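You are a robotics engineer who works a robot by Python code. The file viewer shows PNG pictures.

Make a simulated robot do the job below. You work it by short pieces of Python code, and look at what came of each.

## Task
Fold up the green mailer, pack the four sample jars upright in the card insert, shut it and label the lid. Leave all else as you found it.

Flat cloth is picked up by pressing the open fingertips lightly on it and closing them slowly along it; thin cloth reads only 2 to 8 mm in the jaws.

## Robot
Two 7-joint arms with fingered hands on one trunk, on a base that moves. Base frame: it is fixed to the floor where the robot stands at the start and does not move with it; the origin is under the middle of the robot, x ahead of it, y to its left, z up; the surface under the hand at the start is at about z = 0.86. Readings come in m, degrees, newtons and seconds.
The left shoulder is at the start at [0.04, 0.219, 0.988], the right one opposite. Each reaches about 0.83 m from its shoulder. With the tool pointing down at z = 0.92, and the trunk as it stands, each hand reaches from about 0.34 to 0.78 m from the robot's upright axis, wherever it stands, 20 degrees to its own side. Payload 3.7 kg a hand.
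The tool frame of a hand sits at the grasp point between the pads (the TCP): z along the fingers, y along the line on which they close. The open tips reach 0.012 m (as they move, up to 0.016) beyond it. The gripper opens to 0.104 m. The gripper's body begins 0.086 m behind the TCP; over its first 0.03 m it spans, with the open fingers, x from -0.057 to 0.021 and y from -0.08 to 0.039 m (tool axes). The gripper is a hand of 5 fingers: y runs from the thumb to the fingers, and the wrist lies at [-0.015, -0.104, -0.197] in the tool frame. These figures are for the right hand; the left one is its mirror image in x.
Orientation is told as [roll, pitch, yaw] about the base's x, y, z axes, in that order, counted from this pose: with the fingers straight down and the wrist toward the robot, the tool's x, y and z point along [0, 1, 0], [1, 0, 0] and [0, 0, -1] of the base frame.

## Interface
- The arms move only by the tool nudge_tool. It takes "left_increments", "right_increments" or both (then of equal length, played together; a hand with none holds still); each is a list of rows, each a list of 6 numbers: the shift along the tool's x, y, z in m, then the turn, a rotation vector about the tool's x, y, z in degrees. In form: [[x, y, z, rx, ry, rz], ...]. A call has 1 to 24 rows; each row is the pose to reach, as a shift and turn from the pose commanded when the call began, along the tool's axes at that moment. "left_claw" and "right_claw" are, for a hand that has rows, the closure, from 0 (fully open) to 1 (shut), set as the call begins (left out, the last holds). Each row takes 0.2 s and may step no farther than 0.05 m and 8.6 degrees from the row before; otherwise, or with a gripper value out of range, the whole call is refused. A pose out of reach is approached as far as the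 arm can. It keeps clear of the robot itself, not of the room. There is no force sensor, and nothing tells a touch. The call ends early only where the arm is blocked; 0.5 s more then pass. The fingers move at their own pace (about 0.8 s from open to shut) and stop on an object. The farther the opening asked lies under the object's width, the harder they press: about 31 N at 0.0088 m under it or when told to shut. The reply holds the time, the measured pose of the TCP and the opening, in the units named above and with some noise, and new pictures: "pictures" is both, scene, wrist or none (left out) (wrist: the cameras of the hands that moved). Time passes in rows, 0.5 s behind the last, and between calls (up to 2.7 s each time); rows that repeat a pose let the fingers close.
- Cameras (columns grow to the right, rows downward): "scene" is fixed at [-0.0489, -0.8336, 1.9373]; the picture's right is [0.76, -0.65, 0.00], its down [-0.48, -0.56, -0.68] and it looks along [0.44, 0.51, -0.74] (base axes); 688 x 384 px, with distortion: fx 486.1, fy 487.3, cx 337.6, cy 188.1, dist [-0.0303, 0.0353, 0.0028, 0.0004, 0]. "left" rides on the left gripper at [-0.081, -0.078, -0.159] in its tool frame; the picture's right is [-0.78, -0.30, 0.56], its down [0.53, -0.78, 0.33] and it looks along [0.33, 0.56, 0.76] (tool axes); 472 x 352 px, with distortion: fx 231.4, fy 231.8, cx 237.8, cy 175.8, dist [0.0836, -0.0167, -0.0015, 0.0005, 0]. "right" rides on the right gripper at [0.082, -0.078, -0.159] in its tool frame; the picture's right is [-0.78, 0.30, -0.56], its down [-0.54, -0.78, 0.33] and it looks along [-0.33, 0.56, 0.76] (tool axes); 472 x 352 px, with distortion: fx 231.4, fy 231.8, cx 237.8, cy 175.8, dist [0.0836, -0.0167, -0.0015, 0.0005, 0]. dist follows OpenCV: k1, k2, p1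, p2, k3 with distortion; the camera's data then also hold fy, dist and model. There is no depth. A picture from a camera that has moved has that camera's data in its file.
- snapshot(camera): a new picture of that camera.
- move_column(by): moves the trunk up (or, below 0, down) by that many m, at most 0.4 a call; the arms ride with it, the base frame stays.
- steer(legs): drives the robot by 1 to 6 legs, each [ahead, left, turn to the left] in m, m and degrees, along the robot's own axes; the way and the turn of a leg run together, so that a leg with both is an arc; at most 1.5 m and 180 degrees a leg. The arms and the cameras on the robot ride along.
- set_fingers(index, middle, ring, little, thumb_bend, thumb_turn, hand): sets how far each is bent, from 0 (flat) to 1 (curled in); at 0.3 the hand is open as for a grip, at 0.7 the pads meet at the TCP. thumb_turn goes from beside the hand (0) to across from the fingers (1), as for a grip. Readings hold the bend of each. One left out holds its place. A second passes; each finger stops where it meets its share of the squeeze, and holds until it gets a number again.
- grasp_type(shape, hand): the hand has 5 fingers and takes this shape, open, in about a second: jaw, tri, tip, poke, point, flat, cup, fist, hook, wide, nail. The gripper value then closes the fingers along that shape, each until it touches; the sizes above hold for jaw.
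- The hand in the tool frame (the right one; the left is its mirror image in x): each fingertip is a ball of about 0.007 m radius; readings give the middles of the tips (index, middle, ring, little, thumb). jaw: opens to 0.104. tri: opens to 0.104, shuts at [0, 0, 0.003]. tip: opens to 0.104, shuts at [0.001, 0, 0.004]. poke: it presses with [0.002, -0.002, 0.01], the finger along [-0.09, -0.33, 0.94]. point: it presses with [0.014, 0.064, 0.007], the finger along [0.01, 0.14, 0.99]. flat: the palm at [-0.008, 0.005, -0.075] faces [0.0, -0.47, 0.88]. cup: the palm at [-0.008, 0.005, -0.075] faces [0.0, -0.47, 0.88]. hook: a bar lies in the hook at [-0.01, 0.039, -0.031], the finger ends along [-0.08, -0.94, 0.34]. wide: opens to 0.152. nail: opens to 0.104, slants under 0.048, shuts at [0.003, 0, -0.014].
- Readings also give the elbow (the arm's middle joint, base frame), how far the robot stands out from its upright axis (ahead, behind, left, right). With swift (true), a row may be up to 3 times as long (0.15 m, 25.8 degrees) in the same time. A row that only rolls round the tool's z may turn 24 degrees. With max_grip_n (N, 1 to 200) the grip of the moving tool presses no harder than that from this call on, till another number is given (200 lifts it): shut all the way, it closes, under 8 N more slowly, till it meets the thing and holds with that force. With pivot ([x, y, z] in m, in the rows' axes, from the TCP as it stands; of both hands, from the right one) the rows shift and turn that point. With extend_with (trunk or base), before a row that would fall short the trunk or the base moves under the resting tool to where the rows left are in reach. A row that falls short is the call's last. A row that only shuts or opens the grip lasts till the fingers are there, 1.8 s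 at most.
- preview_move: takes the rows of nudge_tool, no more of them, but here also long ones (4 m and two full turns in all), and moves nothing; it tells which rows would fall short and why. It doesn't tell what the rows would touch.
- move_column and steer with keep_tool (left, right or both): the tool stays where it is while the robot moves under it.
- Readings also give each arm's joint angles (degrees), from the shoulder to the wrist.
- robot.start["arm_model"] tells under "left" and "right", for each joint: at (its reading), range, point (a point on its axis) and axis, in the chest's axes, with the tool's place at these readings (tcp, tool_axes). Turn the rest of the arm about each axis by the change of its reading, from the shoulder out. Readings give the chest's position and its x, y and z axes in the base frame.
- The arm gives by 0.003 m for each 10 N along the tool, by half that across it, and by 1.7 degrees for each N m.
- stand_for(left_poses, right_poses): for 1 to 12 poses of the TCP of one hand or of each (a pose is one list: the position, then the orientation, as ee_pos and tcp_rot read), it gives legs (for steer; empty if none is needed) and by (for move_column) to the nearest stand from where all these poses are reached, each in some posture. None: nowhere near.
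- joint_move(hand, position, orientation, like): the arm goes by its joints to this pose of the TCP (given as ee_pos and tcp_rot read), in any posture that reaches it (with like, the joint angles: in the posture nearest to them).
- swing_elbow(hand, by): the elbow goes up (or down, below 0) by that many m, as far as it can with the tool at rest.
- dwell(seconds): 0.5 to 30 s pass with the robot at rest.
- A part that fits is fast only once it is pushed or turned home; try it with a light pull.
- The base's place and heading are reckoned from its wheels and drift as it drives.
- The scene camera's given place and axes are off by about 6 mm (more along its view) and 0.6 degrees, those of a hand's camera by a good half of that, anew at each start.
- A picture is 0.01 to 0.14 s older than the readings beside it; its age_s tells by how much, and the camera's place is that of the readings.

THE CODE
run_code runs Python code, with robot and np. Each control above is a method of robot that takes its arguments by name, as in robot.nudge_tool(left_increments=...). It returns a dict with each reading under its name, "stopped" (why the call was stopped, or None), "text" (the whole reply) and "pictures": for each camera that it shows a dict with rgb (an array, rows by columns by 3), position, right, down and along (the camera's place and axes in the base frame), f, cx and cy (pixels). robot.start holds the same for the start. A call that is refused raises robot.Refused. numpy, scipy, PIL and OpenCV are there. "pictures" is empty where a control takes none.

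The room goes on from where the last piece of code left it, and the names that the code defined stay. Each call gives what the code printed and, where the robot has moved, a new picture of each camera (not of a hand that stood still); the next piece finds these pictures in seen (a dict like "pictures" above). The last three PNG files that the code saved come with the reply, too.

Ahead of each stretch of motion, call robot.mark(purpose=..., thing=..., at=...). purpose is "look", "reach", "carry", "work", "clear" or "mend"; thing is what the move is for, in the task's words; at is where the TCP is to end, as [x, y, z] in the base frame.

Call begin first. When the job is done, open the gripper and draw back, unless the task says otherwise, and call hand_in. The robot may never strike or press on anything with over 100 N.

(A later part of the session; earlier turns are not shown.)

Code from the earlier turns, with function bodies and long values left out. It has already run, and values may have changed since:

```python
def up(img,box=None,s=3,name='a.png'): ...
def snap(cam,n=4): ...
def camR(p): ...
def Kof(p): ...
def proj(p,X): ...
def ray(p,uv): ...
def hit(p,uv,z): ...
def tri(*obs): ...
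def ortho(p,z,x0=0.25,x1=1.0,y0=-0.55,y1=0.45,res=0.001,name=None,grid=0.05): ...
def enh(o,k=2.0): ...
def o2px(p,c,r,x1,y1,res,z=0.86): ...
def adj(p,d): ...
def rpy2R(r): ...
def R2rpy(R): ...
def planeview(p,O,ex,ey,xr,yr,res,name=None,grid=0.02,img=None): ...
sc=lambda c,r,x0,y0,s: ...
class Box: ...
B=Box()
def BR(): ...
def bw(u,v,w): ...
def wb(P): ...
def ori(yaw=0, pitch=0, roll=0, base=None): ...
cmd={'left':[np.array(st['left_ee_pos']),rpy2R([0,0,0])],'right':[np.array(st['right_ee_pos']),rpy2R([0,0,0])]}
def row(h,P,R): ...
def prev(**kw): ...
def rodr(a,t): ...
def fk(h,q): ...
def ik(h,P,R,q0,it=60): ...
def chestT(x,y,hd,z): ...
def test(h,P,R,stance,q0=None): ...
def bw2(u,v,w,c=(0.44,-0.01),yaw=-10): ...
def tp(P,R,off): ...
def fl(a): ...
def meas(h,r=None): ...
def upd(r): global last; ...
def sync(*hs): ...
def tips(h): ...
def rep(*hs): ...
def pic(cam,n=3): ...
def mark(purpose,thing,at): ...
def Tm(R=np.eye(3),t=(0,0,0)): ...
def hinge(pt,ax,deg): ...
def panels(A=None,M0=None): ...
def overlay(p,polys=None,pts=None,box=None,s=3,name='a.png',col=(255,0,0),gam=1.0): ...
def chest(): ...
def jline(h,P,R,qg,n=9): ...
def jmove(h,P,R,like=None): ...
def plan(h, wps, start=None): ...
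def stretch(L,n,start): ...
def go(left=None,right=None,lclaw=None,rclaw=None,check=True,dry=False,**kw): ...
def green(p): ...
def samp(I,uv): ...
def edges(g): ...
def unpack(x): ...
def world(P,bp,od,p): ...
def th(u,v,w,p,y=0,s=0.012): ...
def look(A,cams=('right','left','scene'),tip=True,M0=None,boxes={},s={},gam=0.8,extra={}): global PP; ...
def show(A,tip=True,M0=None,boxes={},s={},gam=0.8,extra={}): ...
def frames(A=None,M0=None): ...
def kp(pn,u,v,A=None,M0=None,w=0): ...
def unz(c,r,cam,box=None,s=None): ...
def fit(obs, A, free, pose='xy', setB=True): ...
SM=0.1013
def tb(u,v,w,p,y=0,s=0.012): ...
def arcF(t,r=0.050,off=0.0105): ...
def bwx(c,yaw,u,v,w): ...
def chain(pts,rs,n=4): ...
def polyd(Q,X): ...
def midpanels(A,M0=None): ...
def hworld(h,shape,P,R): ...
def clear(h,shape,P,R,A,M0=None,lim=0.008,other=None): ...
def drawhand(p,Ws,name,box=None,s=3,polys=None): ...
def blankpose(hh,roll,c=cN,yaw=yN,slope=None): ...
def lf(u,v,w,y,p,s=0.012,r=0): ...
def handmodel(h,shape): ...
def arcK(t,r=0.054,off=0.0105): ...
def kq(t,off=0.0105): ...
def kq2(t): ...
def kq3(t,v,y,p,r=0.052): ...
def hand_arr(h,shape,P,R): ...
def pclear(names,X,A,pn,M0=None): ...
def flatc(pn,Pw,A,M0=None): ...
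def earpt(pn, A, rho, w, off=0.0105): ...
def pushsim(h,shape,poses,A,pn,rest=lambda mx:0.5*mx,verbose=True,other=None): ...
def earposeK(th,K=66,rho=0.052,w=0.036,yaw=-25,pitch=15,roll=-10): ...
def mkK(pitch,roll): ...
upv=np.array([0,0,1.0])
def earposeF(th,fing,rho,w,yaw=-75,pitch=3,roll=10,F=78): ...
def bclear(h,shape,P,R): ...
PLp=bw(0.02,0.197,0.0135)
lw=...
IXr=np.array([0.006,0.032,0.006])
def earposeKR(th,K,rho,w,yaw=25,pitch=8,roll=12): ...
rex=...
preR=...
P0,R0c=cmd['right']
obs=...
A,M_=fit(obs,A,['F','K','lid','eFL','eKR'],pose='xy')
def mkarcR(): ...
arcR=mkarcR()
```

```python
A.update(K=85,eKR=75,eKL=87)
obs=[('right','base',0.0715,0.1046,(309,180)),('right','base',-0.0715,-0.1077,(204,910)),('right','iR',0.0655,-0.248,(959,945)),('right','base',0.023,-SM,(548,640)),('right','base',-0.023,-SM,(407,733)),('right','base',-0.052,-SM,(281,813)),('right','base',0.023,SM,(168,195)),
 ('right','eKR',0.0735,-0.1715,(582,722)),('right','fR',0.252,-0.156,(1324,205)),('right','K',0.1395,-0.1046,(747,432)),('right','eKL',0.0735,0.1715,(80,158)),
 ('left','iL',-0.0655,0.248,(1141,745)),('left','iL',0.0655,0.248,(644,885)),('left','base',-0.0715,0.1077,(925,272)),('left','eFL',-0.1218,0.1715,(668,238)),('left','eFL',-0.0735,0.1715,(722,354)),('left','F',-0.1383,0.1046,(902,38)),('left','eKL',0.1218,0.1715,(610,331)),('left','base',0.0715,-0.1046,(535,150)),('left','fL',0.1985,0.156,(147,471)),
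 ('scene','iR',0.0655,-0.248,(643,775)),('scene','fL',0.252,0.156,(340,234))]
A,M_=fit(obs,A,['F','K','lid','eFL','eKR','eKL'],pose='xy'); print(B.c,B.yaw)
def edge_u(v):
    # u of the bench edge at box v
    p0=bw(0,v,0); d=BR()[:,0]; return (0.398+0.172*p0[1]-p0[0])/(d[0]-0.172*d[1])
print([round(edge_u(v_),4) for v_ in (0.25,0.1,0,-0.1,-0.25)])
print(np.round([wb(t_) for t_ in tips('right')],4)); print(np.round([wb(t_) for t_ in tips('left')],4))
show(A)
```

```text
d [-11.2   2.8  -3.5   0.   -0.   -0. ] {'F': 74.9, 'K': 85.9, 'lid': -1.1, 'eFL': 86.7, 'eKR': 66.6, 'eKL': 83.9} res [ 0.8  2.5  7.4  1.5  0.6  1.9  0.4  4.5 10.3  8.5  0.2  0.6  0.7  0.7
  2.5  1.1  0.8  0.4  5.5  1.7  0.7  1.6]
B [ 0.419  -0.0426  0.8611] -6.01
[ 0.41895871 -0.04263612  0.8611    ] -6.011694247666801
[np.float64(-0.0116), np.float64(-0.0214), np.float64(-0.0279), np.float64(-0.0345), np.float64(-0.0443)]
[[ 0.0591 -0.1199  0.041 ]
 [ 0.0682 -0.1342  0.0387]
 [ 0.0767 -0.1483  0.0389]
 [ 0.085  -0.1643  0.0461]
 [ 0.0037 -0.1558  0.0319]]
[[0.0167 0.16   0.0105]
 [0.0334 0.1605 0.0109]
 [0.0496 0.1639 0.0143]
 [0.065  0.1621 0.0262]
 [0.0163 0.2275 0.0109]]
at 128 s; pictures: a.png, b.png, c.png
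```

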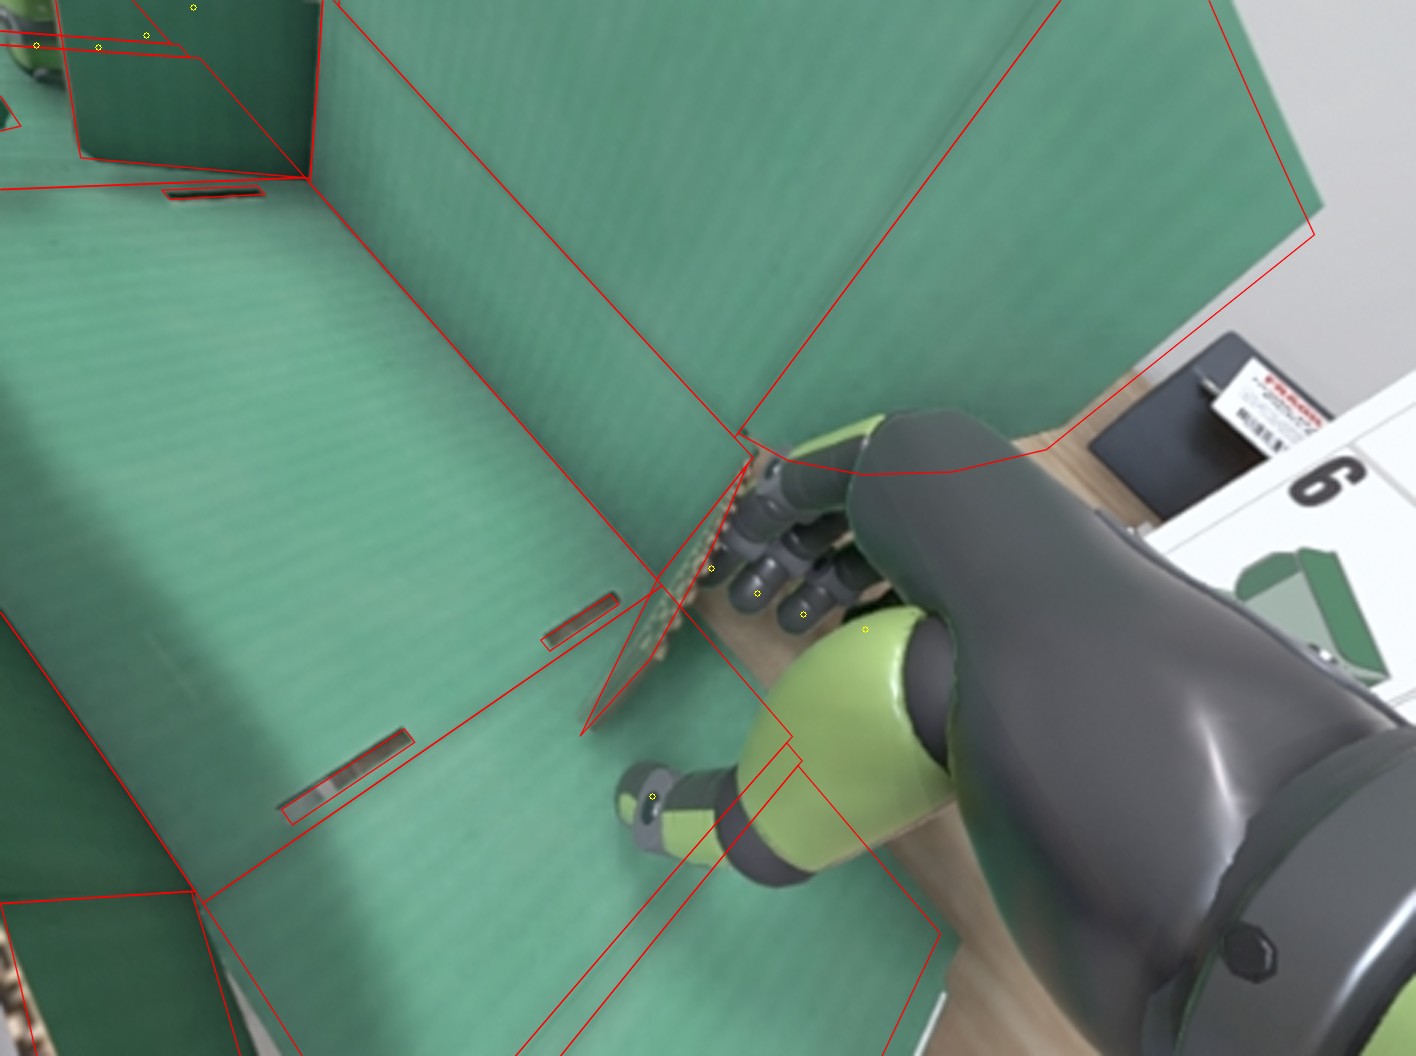

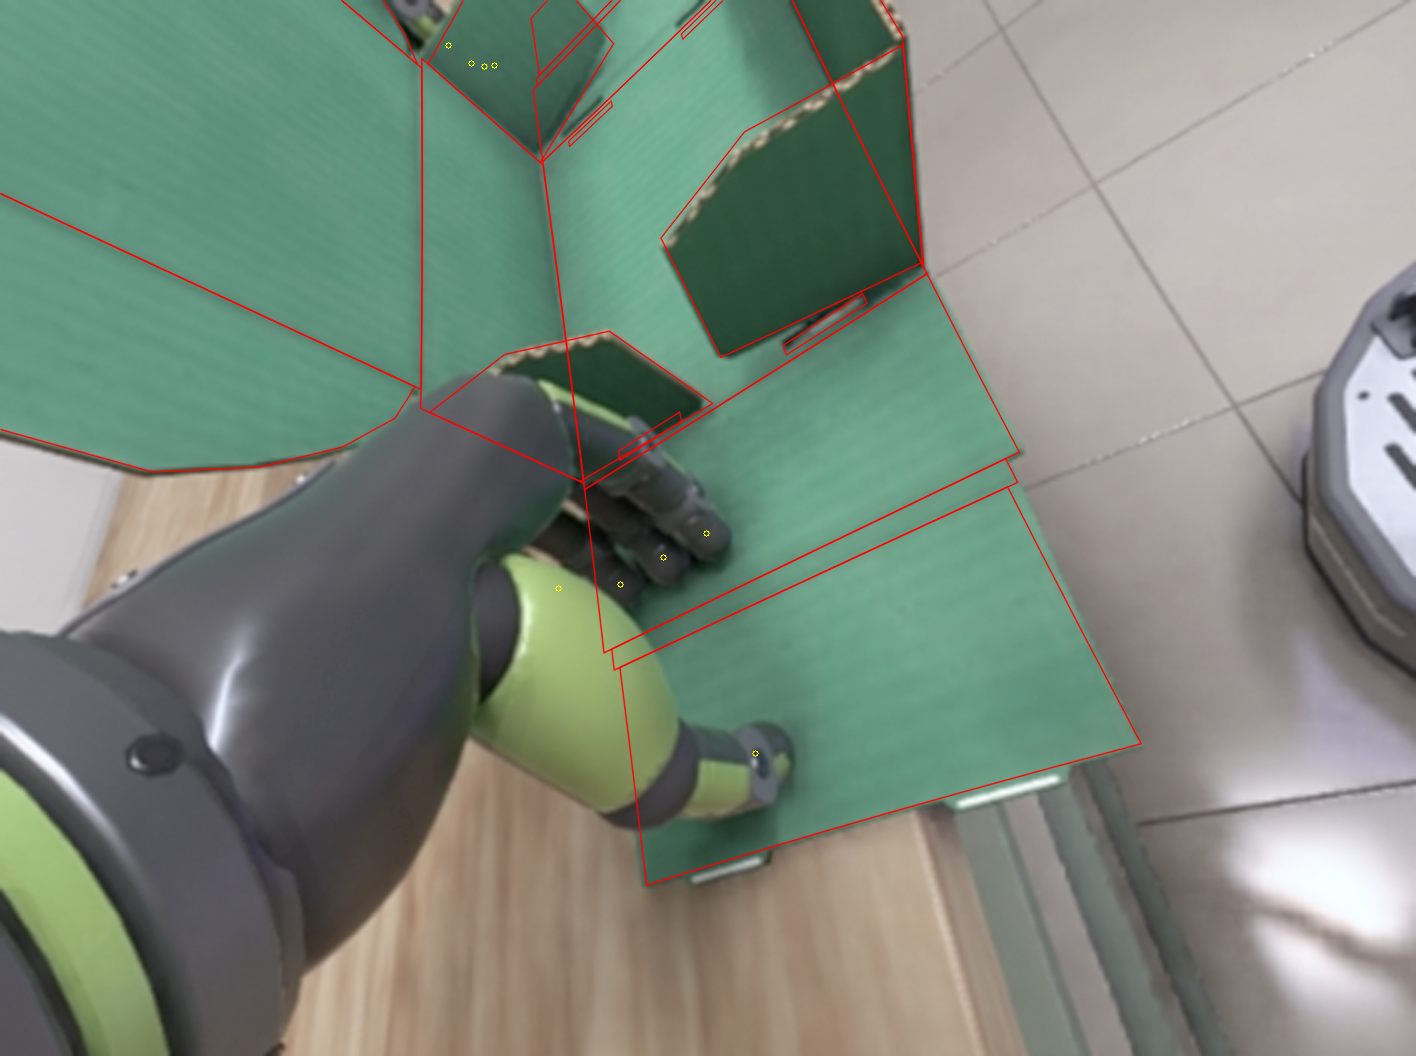

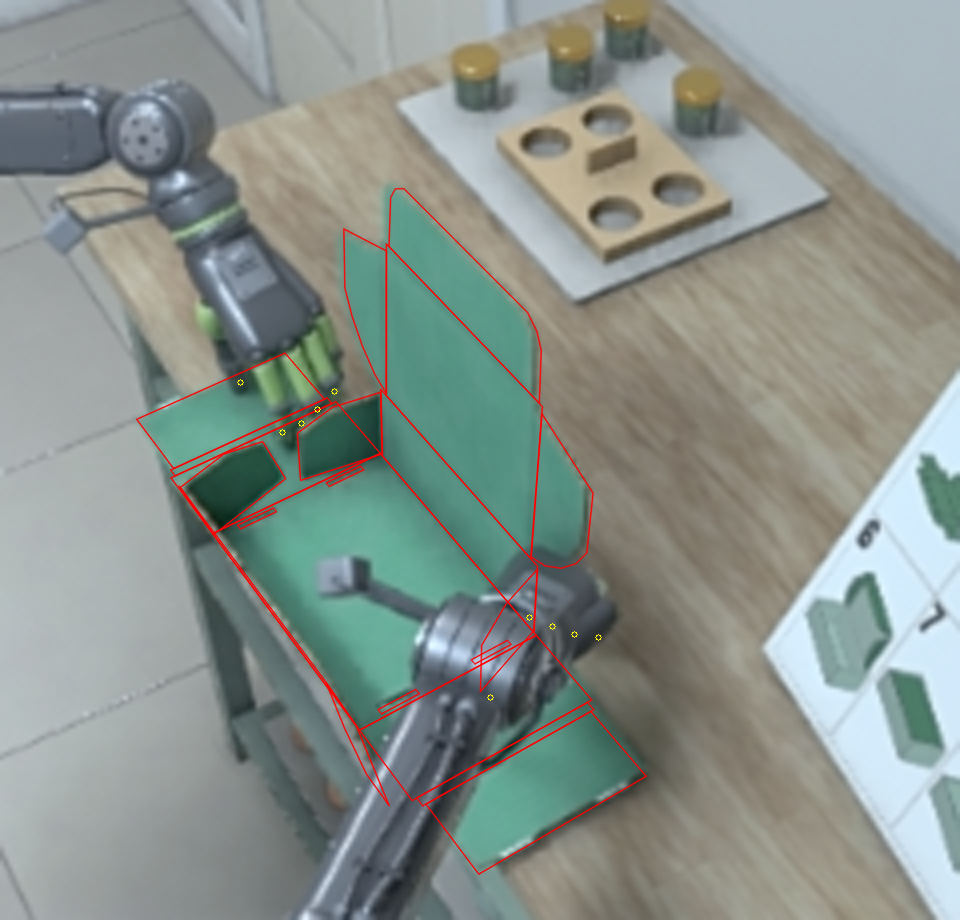

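```python
def IXp(u,v,w,yaw,pitch,roll,off=IXr):
    R=ori(yaw,pitch,roll); return tp(bw(u,v,w),R,off),R
arc2=[IXp(0.049,-0.109,0.037,24,8,11)]+[earposeKR(t,K_,r_,w_,y_,roll=ro) for t,K_,r_,w_,y_,ro in [(108,68,0.046,.036,22,11),(122,64,0.048,.036,20,11),(136,61,0.05,.035,17,11),(148,59,0.05,.034,14,11)]]
def earmid(pn,K,th,rho,r):
    A2=dict(A); A2.update({pn[1]:K,pn:th}); sv=1 if pn[2]=='L' else -1; su=1 if pn[1]=='K' else -1
    return kp(pn,su*(0.0715+r),sv*(0.1046+rho),A2,w=-0.0015)
def pinchpose(K,th,lam,rho=0.052,r=0.03,skew=11):
    R=ori(180-th+skew,0,-lam); return tp(earmid('eKR',K,th,rho,r),R,np.array([0,-0.003,0.003])),R
ret=[earposeKR(128,60,0.053,0.036,22,roll=9),earposeKR(103,60,0.06,0.04,32,roll=6),IXp(-0.004,-0.098,0.045,46,6,2),IXp(-0.012,-0.075,0.048,66,4,-2),IXp(0.005,-0.064,0.05,83,1,-5)]
pp0=pinchpose(59,100,5)
OT=hworld('left',0.5,*meas('left'))
A2=dict(A); A2.update(K=60,eKR=67,lid=0)
A3=pushsim('right',0.5,arc2+ret+[pp0],A2,'eKR',rest=lambda m:0.6*m,other=OT)
A2.update(K=75); pushsim('right',0.5,arc2[:4],A2,'eKR',rest=lambda m:0.6*m,other=OT)
pp1=pinchpose(91.5,112,20); A2.update(K=91.5,eKR=112); print(np.round(wb(pp1[0]),4),clear('right',1.0,*pp1,A2,lim=0.012))
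print(prev(right=arc2+ret+[pp0,pinchpose(75,106,12),pp1]))
```

```text
0 tcp [ 0.022 -0.129  0.037] eKR 100 index11 d 0.5 rho 0.036 r 0.021 side -0.011 []
1 tcp [ 0.008 -0.119  0.036] eKR 108 index11 d 0.7 rho 0.048 r 0.013 side -0.011 []
2 tcp [ 0.01  -0.106  0.036] eKR 122 index11 d 0.5 rho 0.049 r 0.015 side -0.011 []
3 tcp [ 0.014 -0.092  0.035] eKR 136 index11 d 0.1 rho 0.050 r 0.016 side -0.010 []
4 tcp [ 0.021 -0.082  0.034] eKR 149 index11 d 0.5 rho 0.050 r 0.019 side -0.011 []
5 tcp [ 0.009 -0.099  0.036] eKR 129 index11 d 0.9 rho 0.053 r 0.014 side -0.011 []
6 tcp [ 0.    -0.124  0.041] eKR 104 index11 d 1.0 rho 0.060 r 0.011 side -0.011 []
7 tcp [-0.022 -0.126  0.047] eKR 89 middle11 d 1.1 rho 0.076 r 0.007 side -0.003 []
8 tcp [-0.02  -0.107  0.052] eKR 109 ring11 d 0.2 rho 0.073 r 0.019 side -0.008 []
9 tcp [ 0.007 -0.097  0.056] eKR 133 little11 d 0.0 rho 0.062 r 0.052 side -0.010 []
10 tcp [ 0.043 -0.094  0.055] eKR 160 little11 d 0.4 rho 0.049 r 0.067 side -0.008 []
0 tcp [ 0.022 -0.129  0.037] eKR 102 index11 d 0.3 rho 0.029 r 0.030 side -0.011 []
1 tcp [ 0.008 -0.119  0.036] eKR 110 index11 d 0.6 rho 0.043 r 0.026 side -0.011 []
2 tcp [ 0.01  -0.106  0.036] eKR 125 index11 d 0.0 rho 0.044 r 0.026 side -0.010 []
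3 tcp [ 0.014 -0.092  0.035] eKR 141 index11 d 0.1 rho 0.045 r 0.027 side -0.010 []
[ 0.0215 -0.0834  0.0315] [(-5, 'thumb15', 'eKR'), (-1, 'index11', 'eKR'), (2, 'middle11', 'eKR'), (4, 'little11', 'K'), (5, 'little9', 'lid'), (5, 'ring11', 'eKR'), (7, 'little11', 'eKR')]
every row is in reach
right fingertips at the last pose, as now bent (base frame): [[0.436, -0.096, 0.886], [0.453, -0.1, 0.893], [0.466, -0.103, 0.902], [0.477, -0.105, 0.918], [0.423, -0.161, 0.89]]
at 128 s; pictures: scene
```

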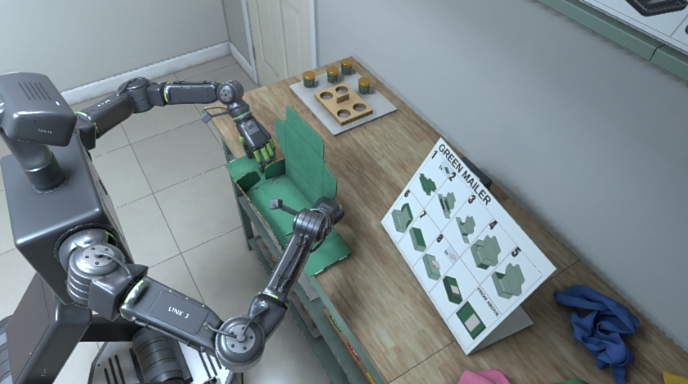

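```python
ret=[earposeKR(128,60,0.053,0.036,22,roll=9),earposeKR(103,60,0.06,0.04,30,roll=6),IXp(-0.012,-0.102,0.045,38,6,2),IXp(-0.027,-0.076,0.048,50,4,-2),IXp(-0.018,-0.056,0.05,66,2,-4),IXp(0.008,-0.057,0.052,82,1,-5)]
for K_ in (56,64):
    A2=dict(A); A2.update(K=K_,eKR=67,lid=0)
    A3=pushsim('right',0.5,arc2[-2:]+ret+[pinchpose(K_,100,5)],dict(A2,eKR=130),'eKR',rest=lambda m:88,other=OT) if False else None
    A2['eKR']=88
    for P_,R_ in ret[2:]+[pinchpose(K_,100,5)]: print(K_,np.round(wb(P_),3),clear('right',0.5,P_,R_,A2,lim=0.015,other=OT))
mark('work','mailer back-right ear',arc2[-1][0])
r=go(right=[(P_,R_,1) for (P_,R_) in arc2])
A.update(eKR=147,K=60,lid=0)
rep(); look(A)
```

```text
56 [-0.034 -0.127  0.047] [(11, 'middle11', 'eKR'), (14, 'ring11', 'eKR')]
56 [-0.043 -0.105  0.052] [(13, 'little11', 'eKR')]
56 [-0.026 -0.088  0.055] []
56 [ 0.009 -0.09   0.058] [(14, 'thumb15', 'eKR')]
56 [ 0.045 -0.094  0.057] [(11, 'thumb11', 'eKR')]
64 [-0.034 -0.127  0.047] [(10, 'middle11', 'eKR'), (14, 'ring11', 'eKR')]
64 [-0.043 -0.105  0.052] [(9, 'little11', 'eKR')]
64 [-0.026 -0.088  0.055] []
64 [ 0.009 -0.09   0.058] [(13, 'thumb15', 'eKR')]
64 [ 0.038 -0.094  0.053] [(11, 'thumb11', 'eKR')]
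right tcp [ 0.4313 -0.1269  0.8962] box [ 0.0211 -0.0825  0.0351] err mm [ 0.2 -0.1  0.9] deg [ 0.3  0.2 -0.1] gap 0.0526 bend [0.5, 0.5, 0.5, 0.5, 0.49, 1.0] q [ 67  48 -69 108  55 -56  46]
left tcp [0.4585 0.1476 0.8752] box [0.0194 0.1933 0.0141] err mm [ 4.5 -3.3  8.6] deg [-0.1 -0.4 -0.2] gap 0.0508 bend [0.51, 0.5, 0.5, 0.5, 0.52, 0.99] q [ 70  44 -68  87  99 -68 -43]
right tcp [ 0.4313 -0.1269  0.8962] box [ 0.0211 -0.0825  0.0351] err mm [ 0.2 -0.1  0.9] deg [ 0.3  0.2 -0.1] gap 0.0526 bend [0.5, 0.5, 0.5, 0.5, 0.49, 1.0] q [ 67  48 -69 108  55 -56  46]
at 130 s; pictures: scene, right, a.png, b.png, c.png
```

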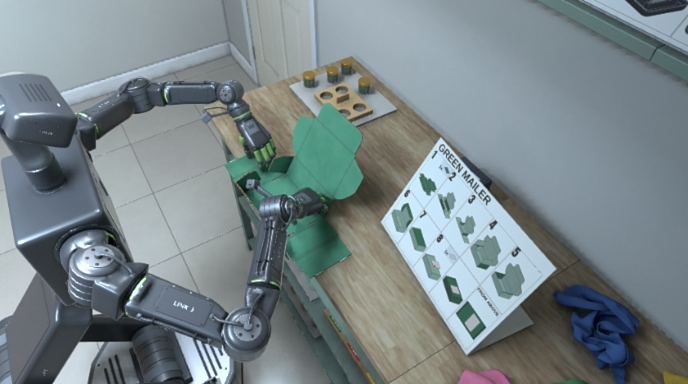

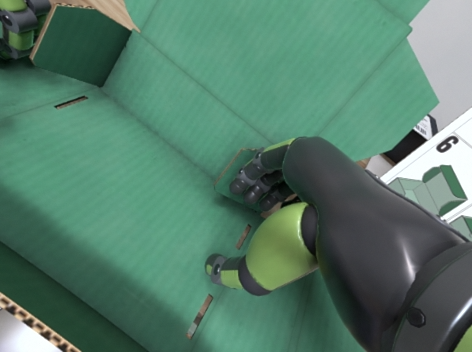

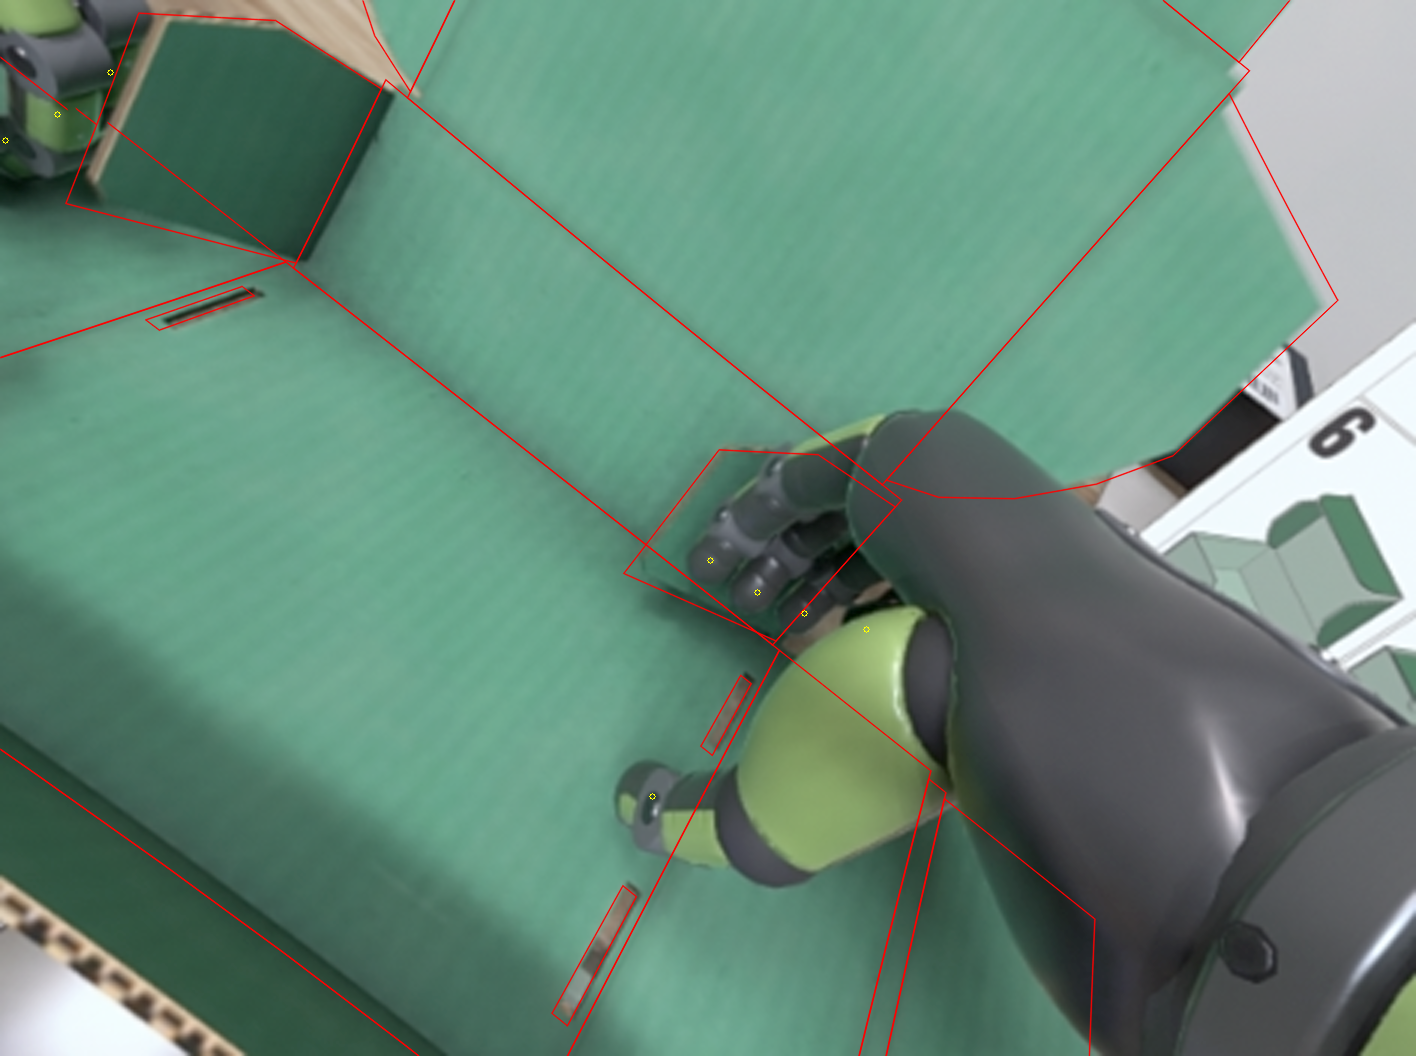

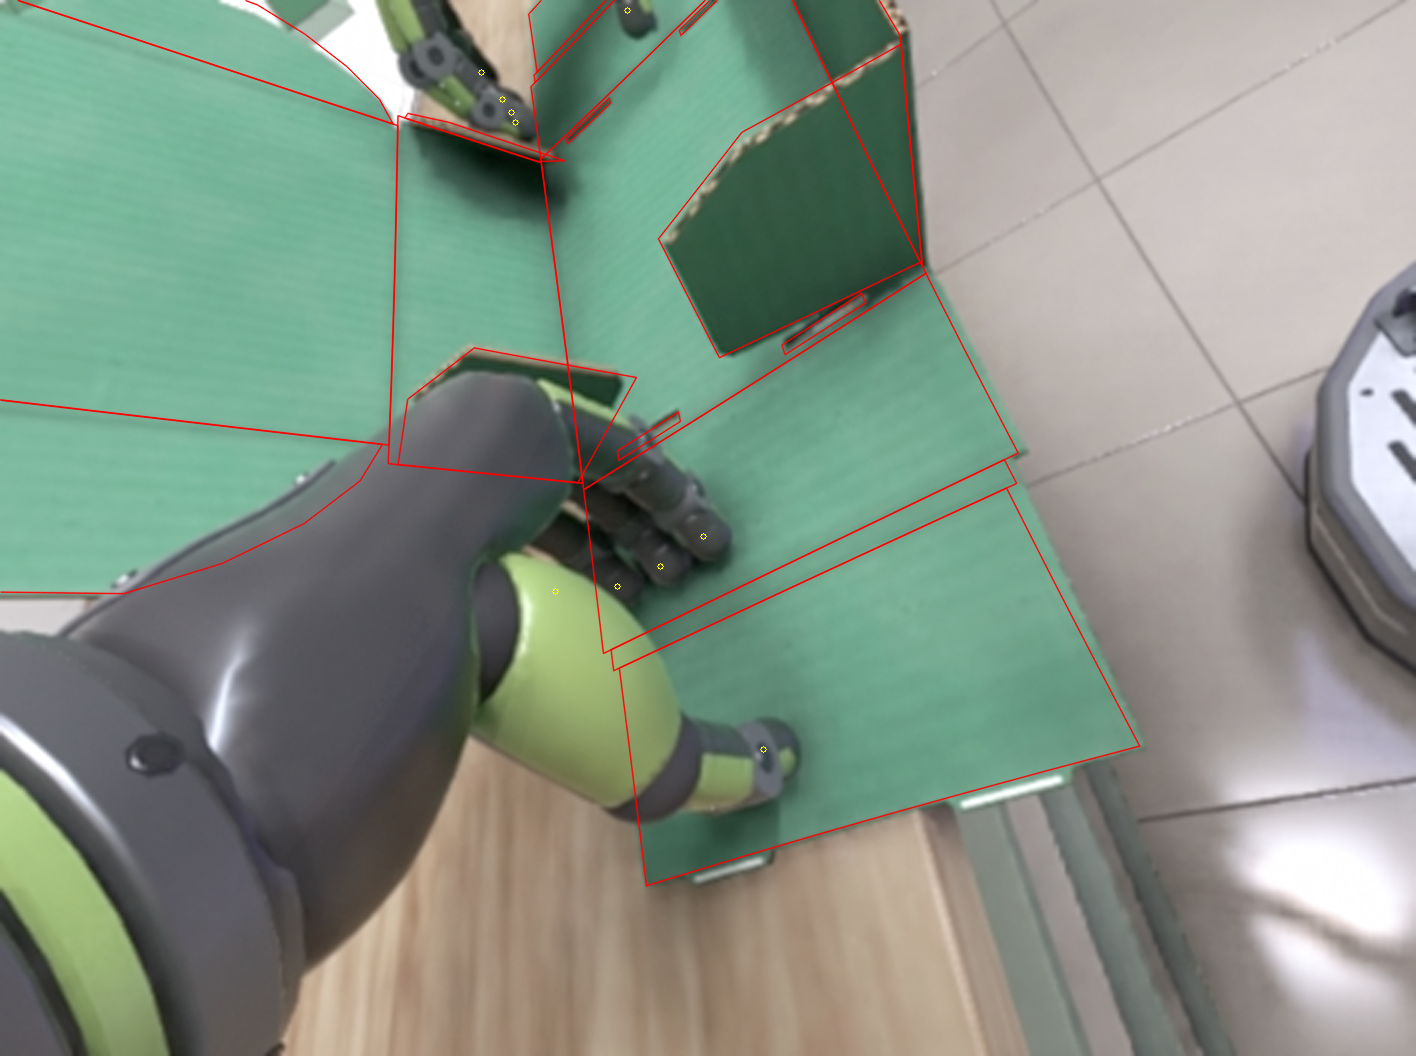

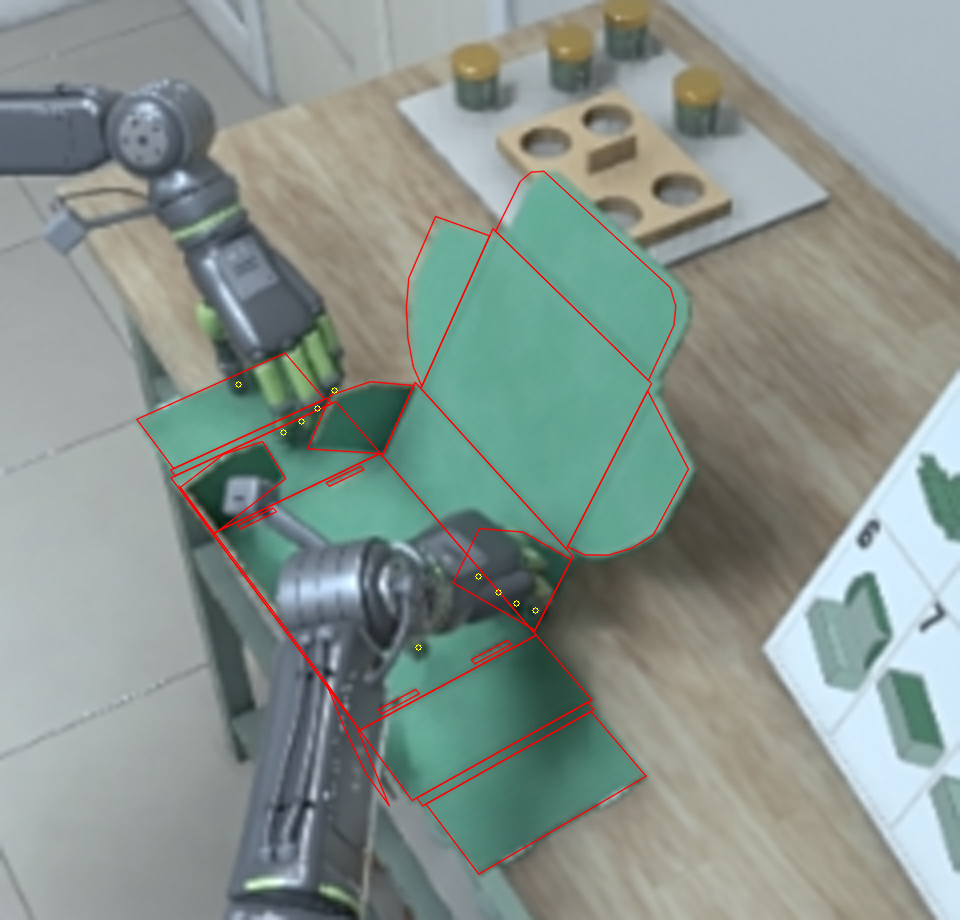

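```python
pp0=pinchpose(58,98,5)
mark('reach','mailer back-right ear (to hold the back wall upright)',pp0[0])
r=go(right=[(P_,R_,n_) for (P_,R_),n_ in zip(ret+[pp0],[1,2,2,2,2,2,2])])
A.update(eKR=88,K=58)
rep(); look(A)
```

```text
right tcp [ 0.4518 -0.1426  0.9182] box [ 0.0431 -0.096   0.0571] err mm [-0.  -0.1  1.3] deg [0.1 0.  0.2] gap 0.0532 bend [0.5, 0.5, 0.5, 0.5, 0.49, 0.99] q [ 78  32 -67  66 106 -82 -68]
left tcp [0.4579 0.148  0.8747] box [0.0188 0.1937 0.0136] err mm [ 3.8 -3.   8.1] deg [-0.2 -0.3  0.1] gap 0.0524 bend [0.5, 0.5, 0.5, 0.5, 0.5, 1.0] q [ 70  44 -68  87  99 -68 -42]
right tcp [ 0.4518 -0.1426  0.9182] box [ 0.0431 -0.096   0.0571] err mm [-0.  -0.1  1.3] deg [0.1 0.  0.2] gap 0.0532 bend [0.5, 0.5, 0.5, 0.5, 0.49, 0.99] q [ 78  32 -67  66 106 -82 -68]
at 133 s; pictures: scene, right, a.png, b.png, c.png
```

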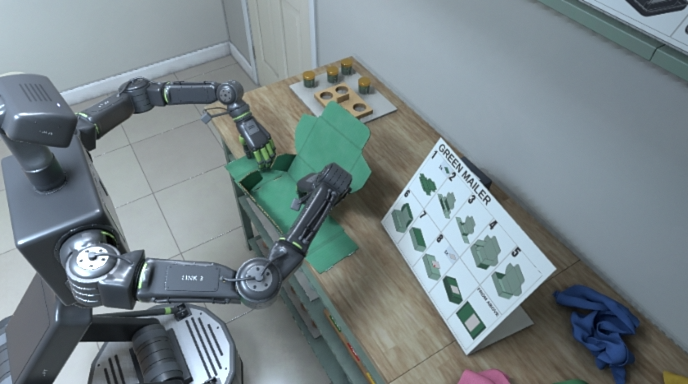

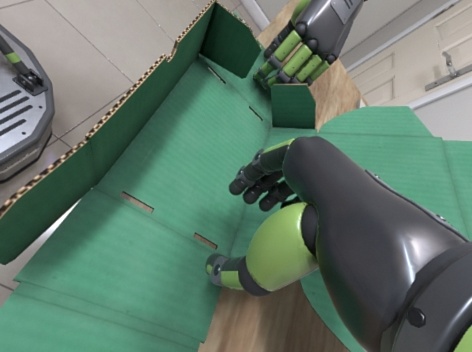

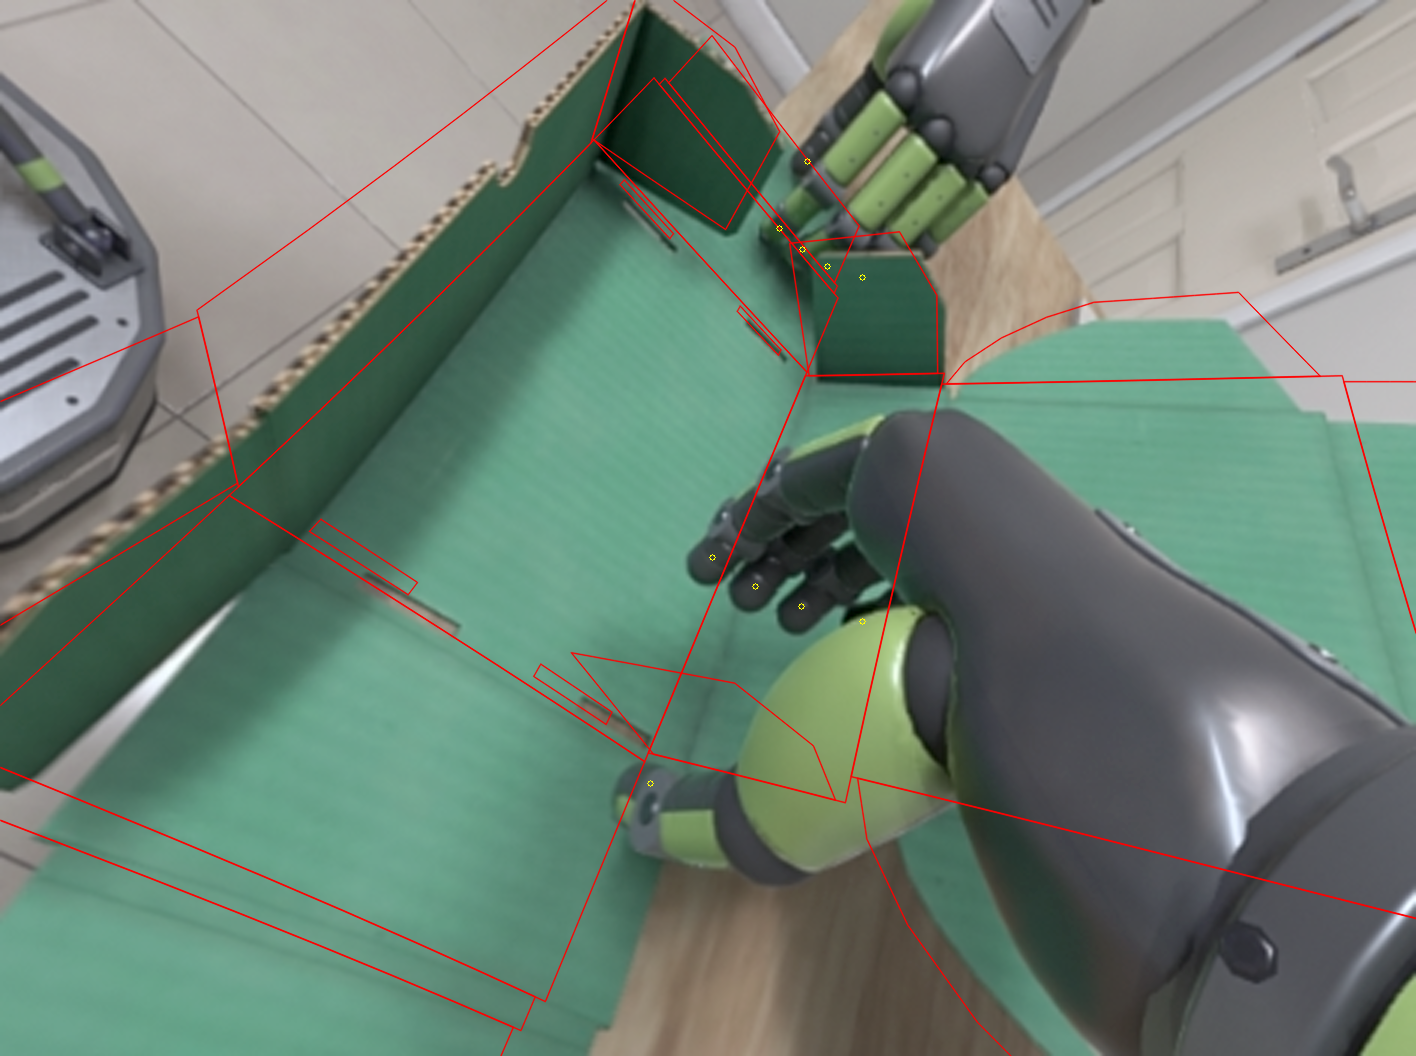

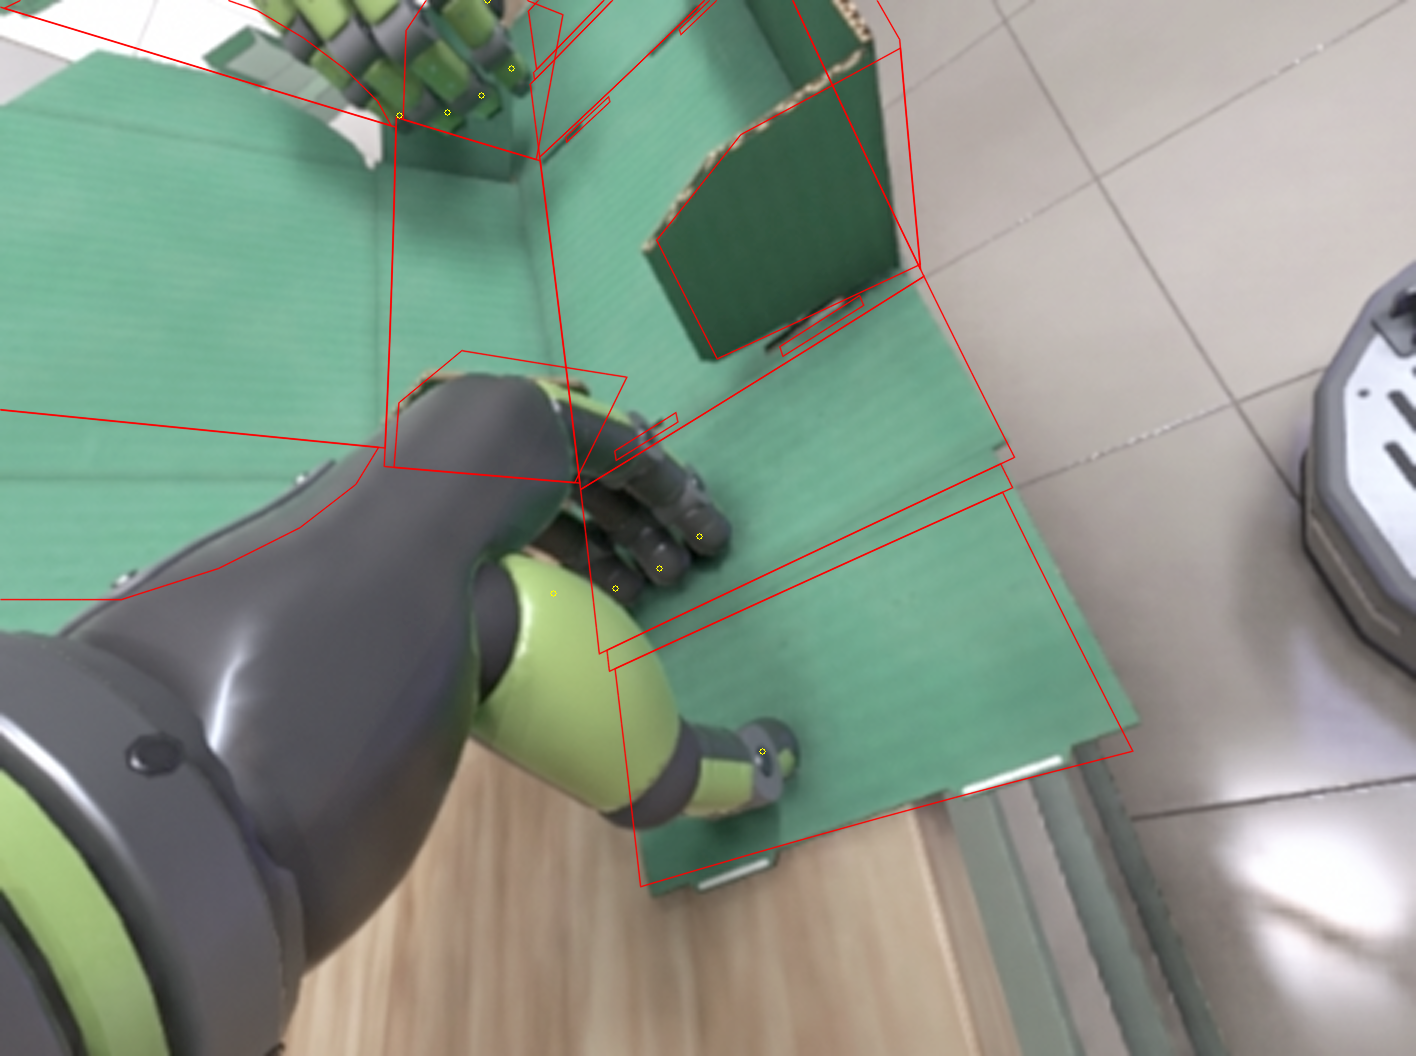

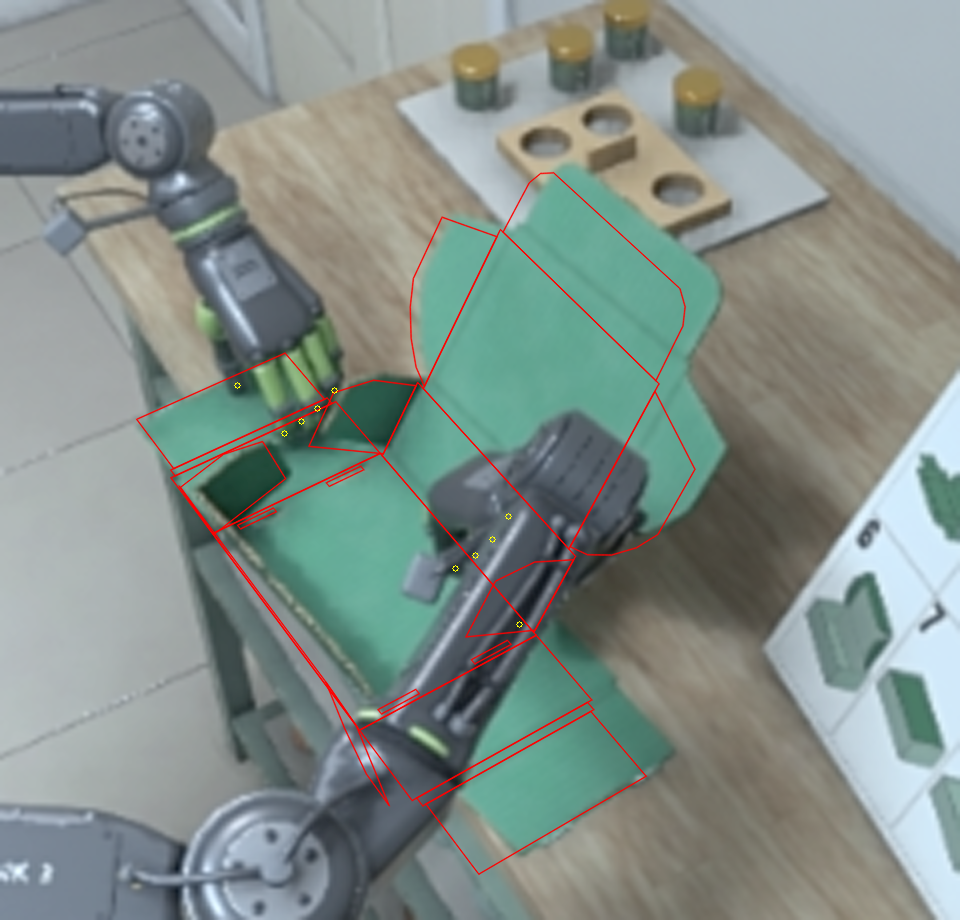

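```python
up(PP['right']['rgb'],(190,140,330,300),8,'a.png'); up(PP['left']['rgb'],(90,0,230,90),10,'b.png')
obs=[('right','base',0.0715,0.1046,(818,380)),('right','base',-0.0715,-0.1077,(291,550)),('right','base',-0.023,-SM,(459,631)),('right','base',-0.052,-SM,(364,577)),('right','base',0.023,-SM,(582,702)),('right','base',0.052,-SM,(652,742)),('right','oR',0.0715,-0.1762,(612,1027)),
 ('right','K',0.1395,0.1046,(942,386)),('right','eKL',0.0735,0.1715,(806,255)),('right','eKL',0.1218,0.1715,(908,254)),('right','fL',0.252,0.156,(1226,320)),('right','F',-0.1383,0.1046,(646,7)),('right','eFR',-0.0735,-0.1715,(10,790)),
 ('left','iL',-0.0655,0.248,(1139,721)),('left','iL',0.0655,0.248,(653,897)),('left','base',-0.0715,0.1077,(902,272)),('left','eFL',-0.1218,0.1715,(649,241)),('left','F',-0.1383,0.1046,(868,41)),('left','base',0.0715,-0.1046,(513,183)),('left','fR',0.252,-0.156,(98,50)),
 ('scene','iR',0.0655,-0.248,(676,749)),('scene','fR',0.252,-0.156,(726,446))]
A,M_=fit(obs,A,['F','K','lid','eFL','eKL','eFR'],pose='xy')
print(np.round([wb(t_) for t_ in tips('right')],4))
```

```text
d [11.5 -3.5  3.6 -0.  -0.  -0. ] {'F': 74.8, 'K': 53.2, 'lid': -1.7, 'eFL': 86.3, 'eKL': 87.5, 'eFR': -9.8} res [2.  4.1 0.7 1.2 1.  1.5 2.6 3.1 0.6 3.4 0.7 5.  2.6 3.5 2.8 0.8 2.9 1.2
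 1.3 1.3 1.2 1. ]
B [ 0.4304 -0.0461  0.8611] -2.37
[[ 0.0196 -0.0626  0.053 ]
 [ 0.037  -0.0624  0.0545]
 [ 0.0527 -0.0616  0.0595]
 [ 0.0678 -0.0609  0.0717]
 [ 0.0244 -0.1297  0.054 ]]
at 133 s; pictures: a.png, b.png
```

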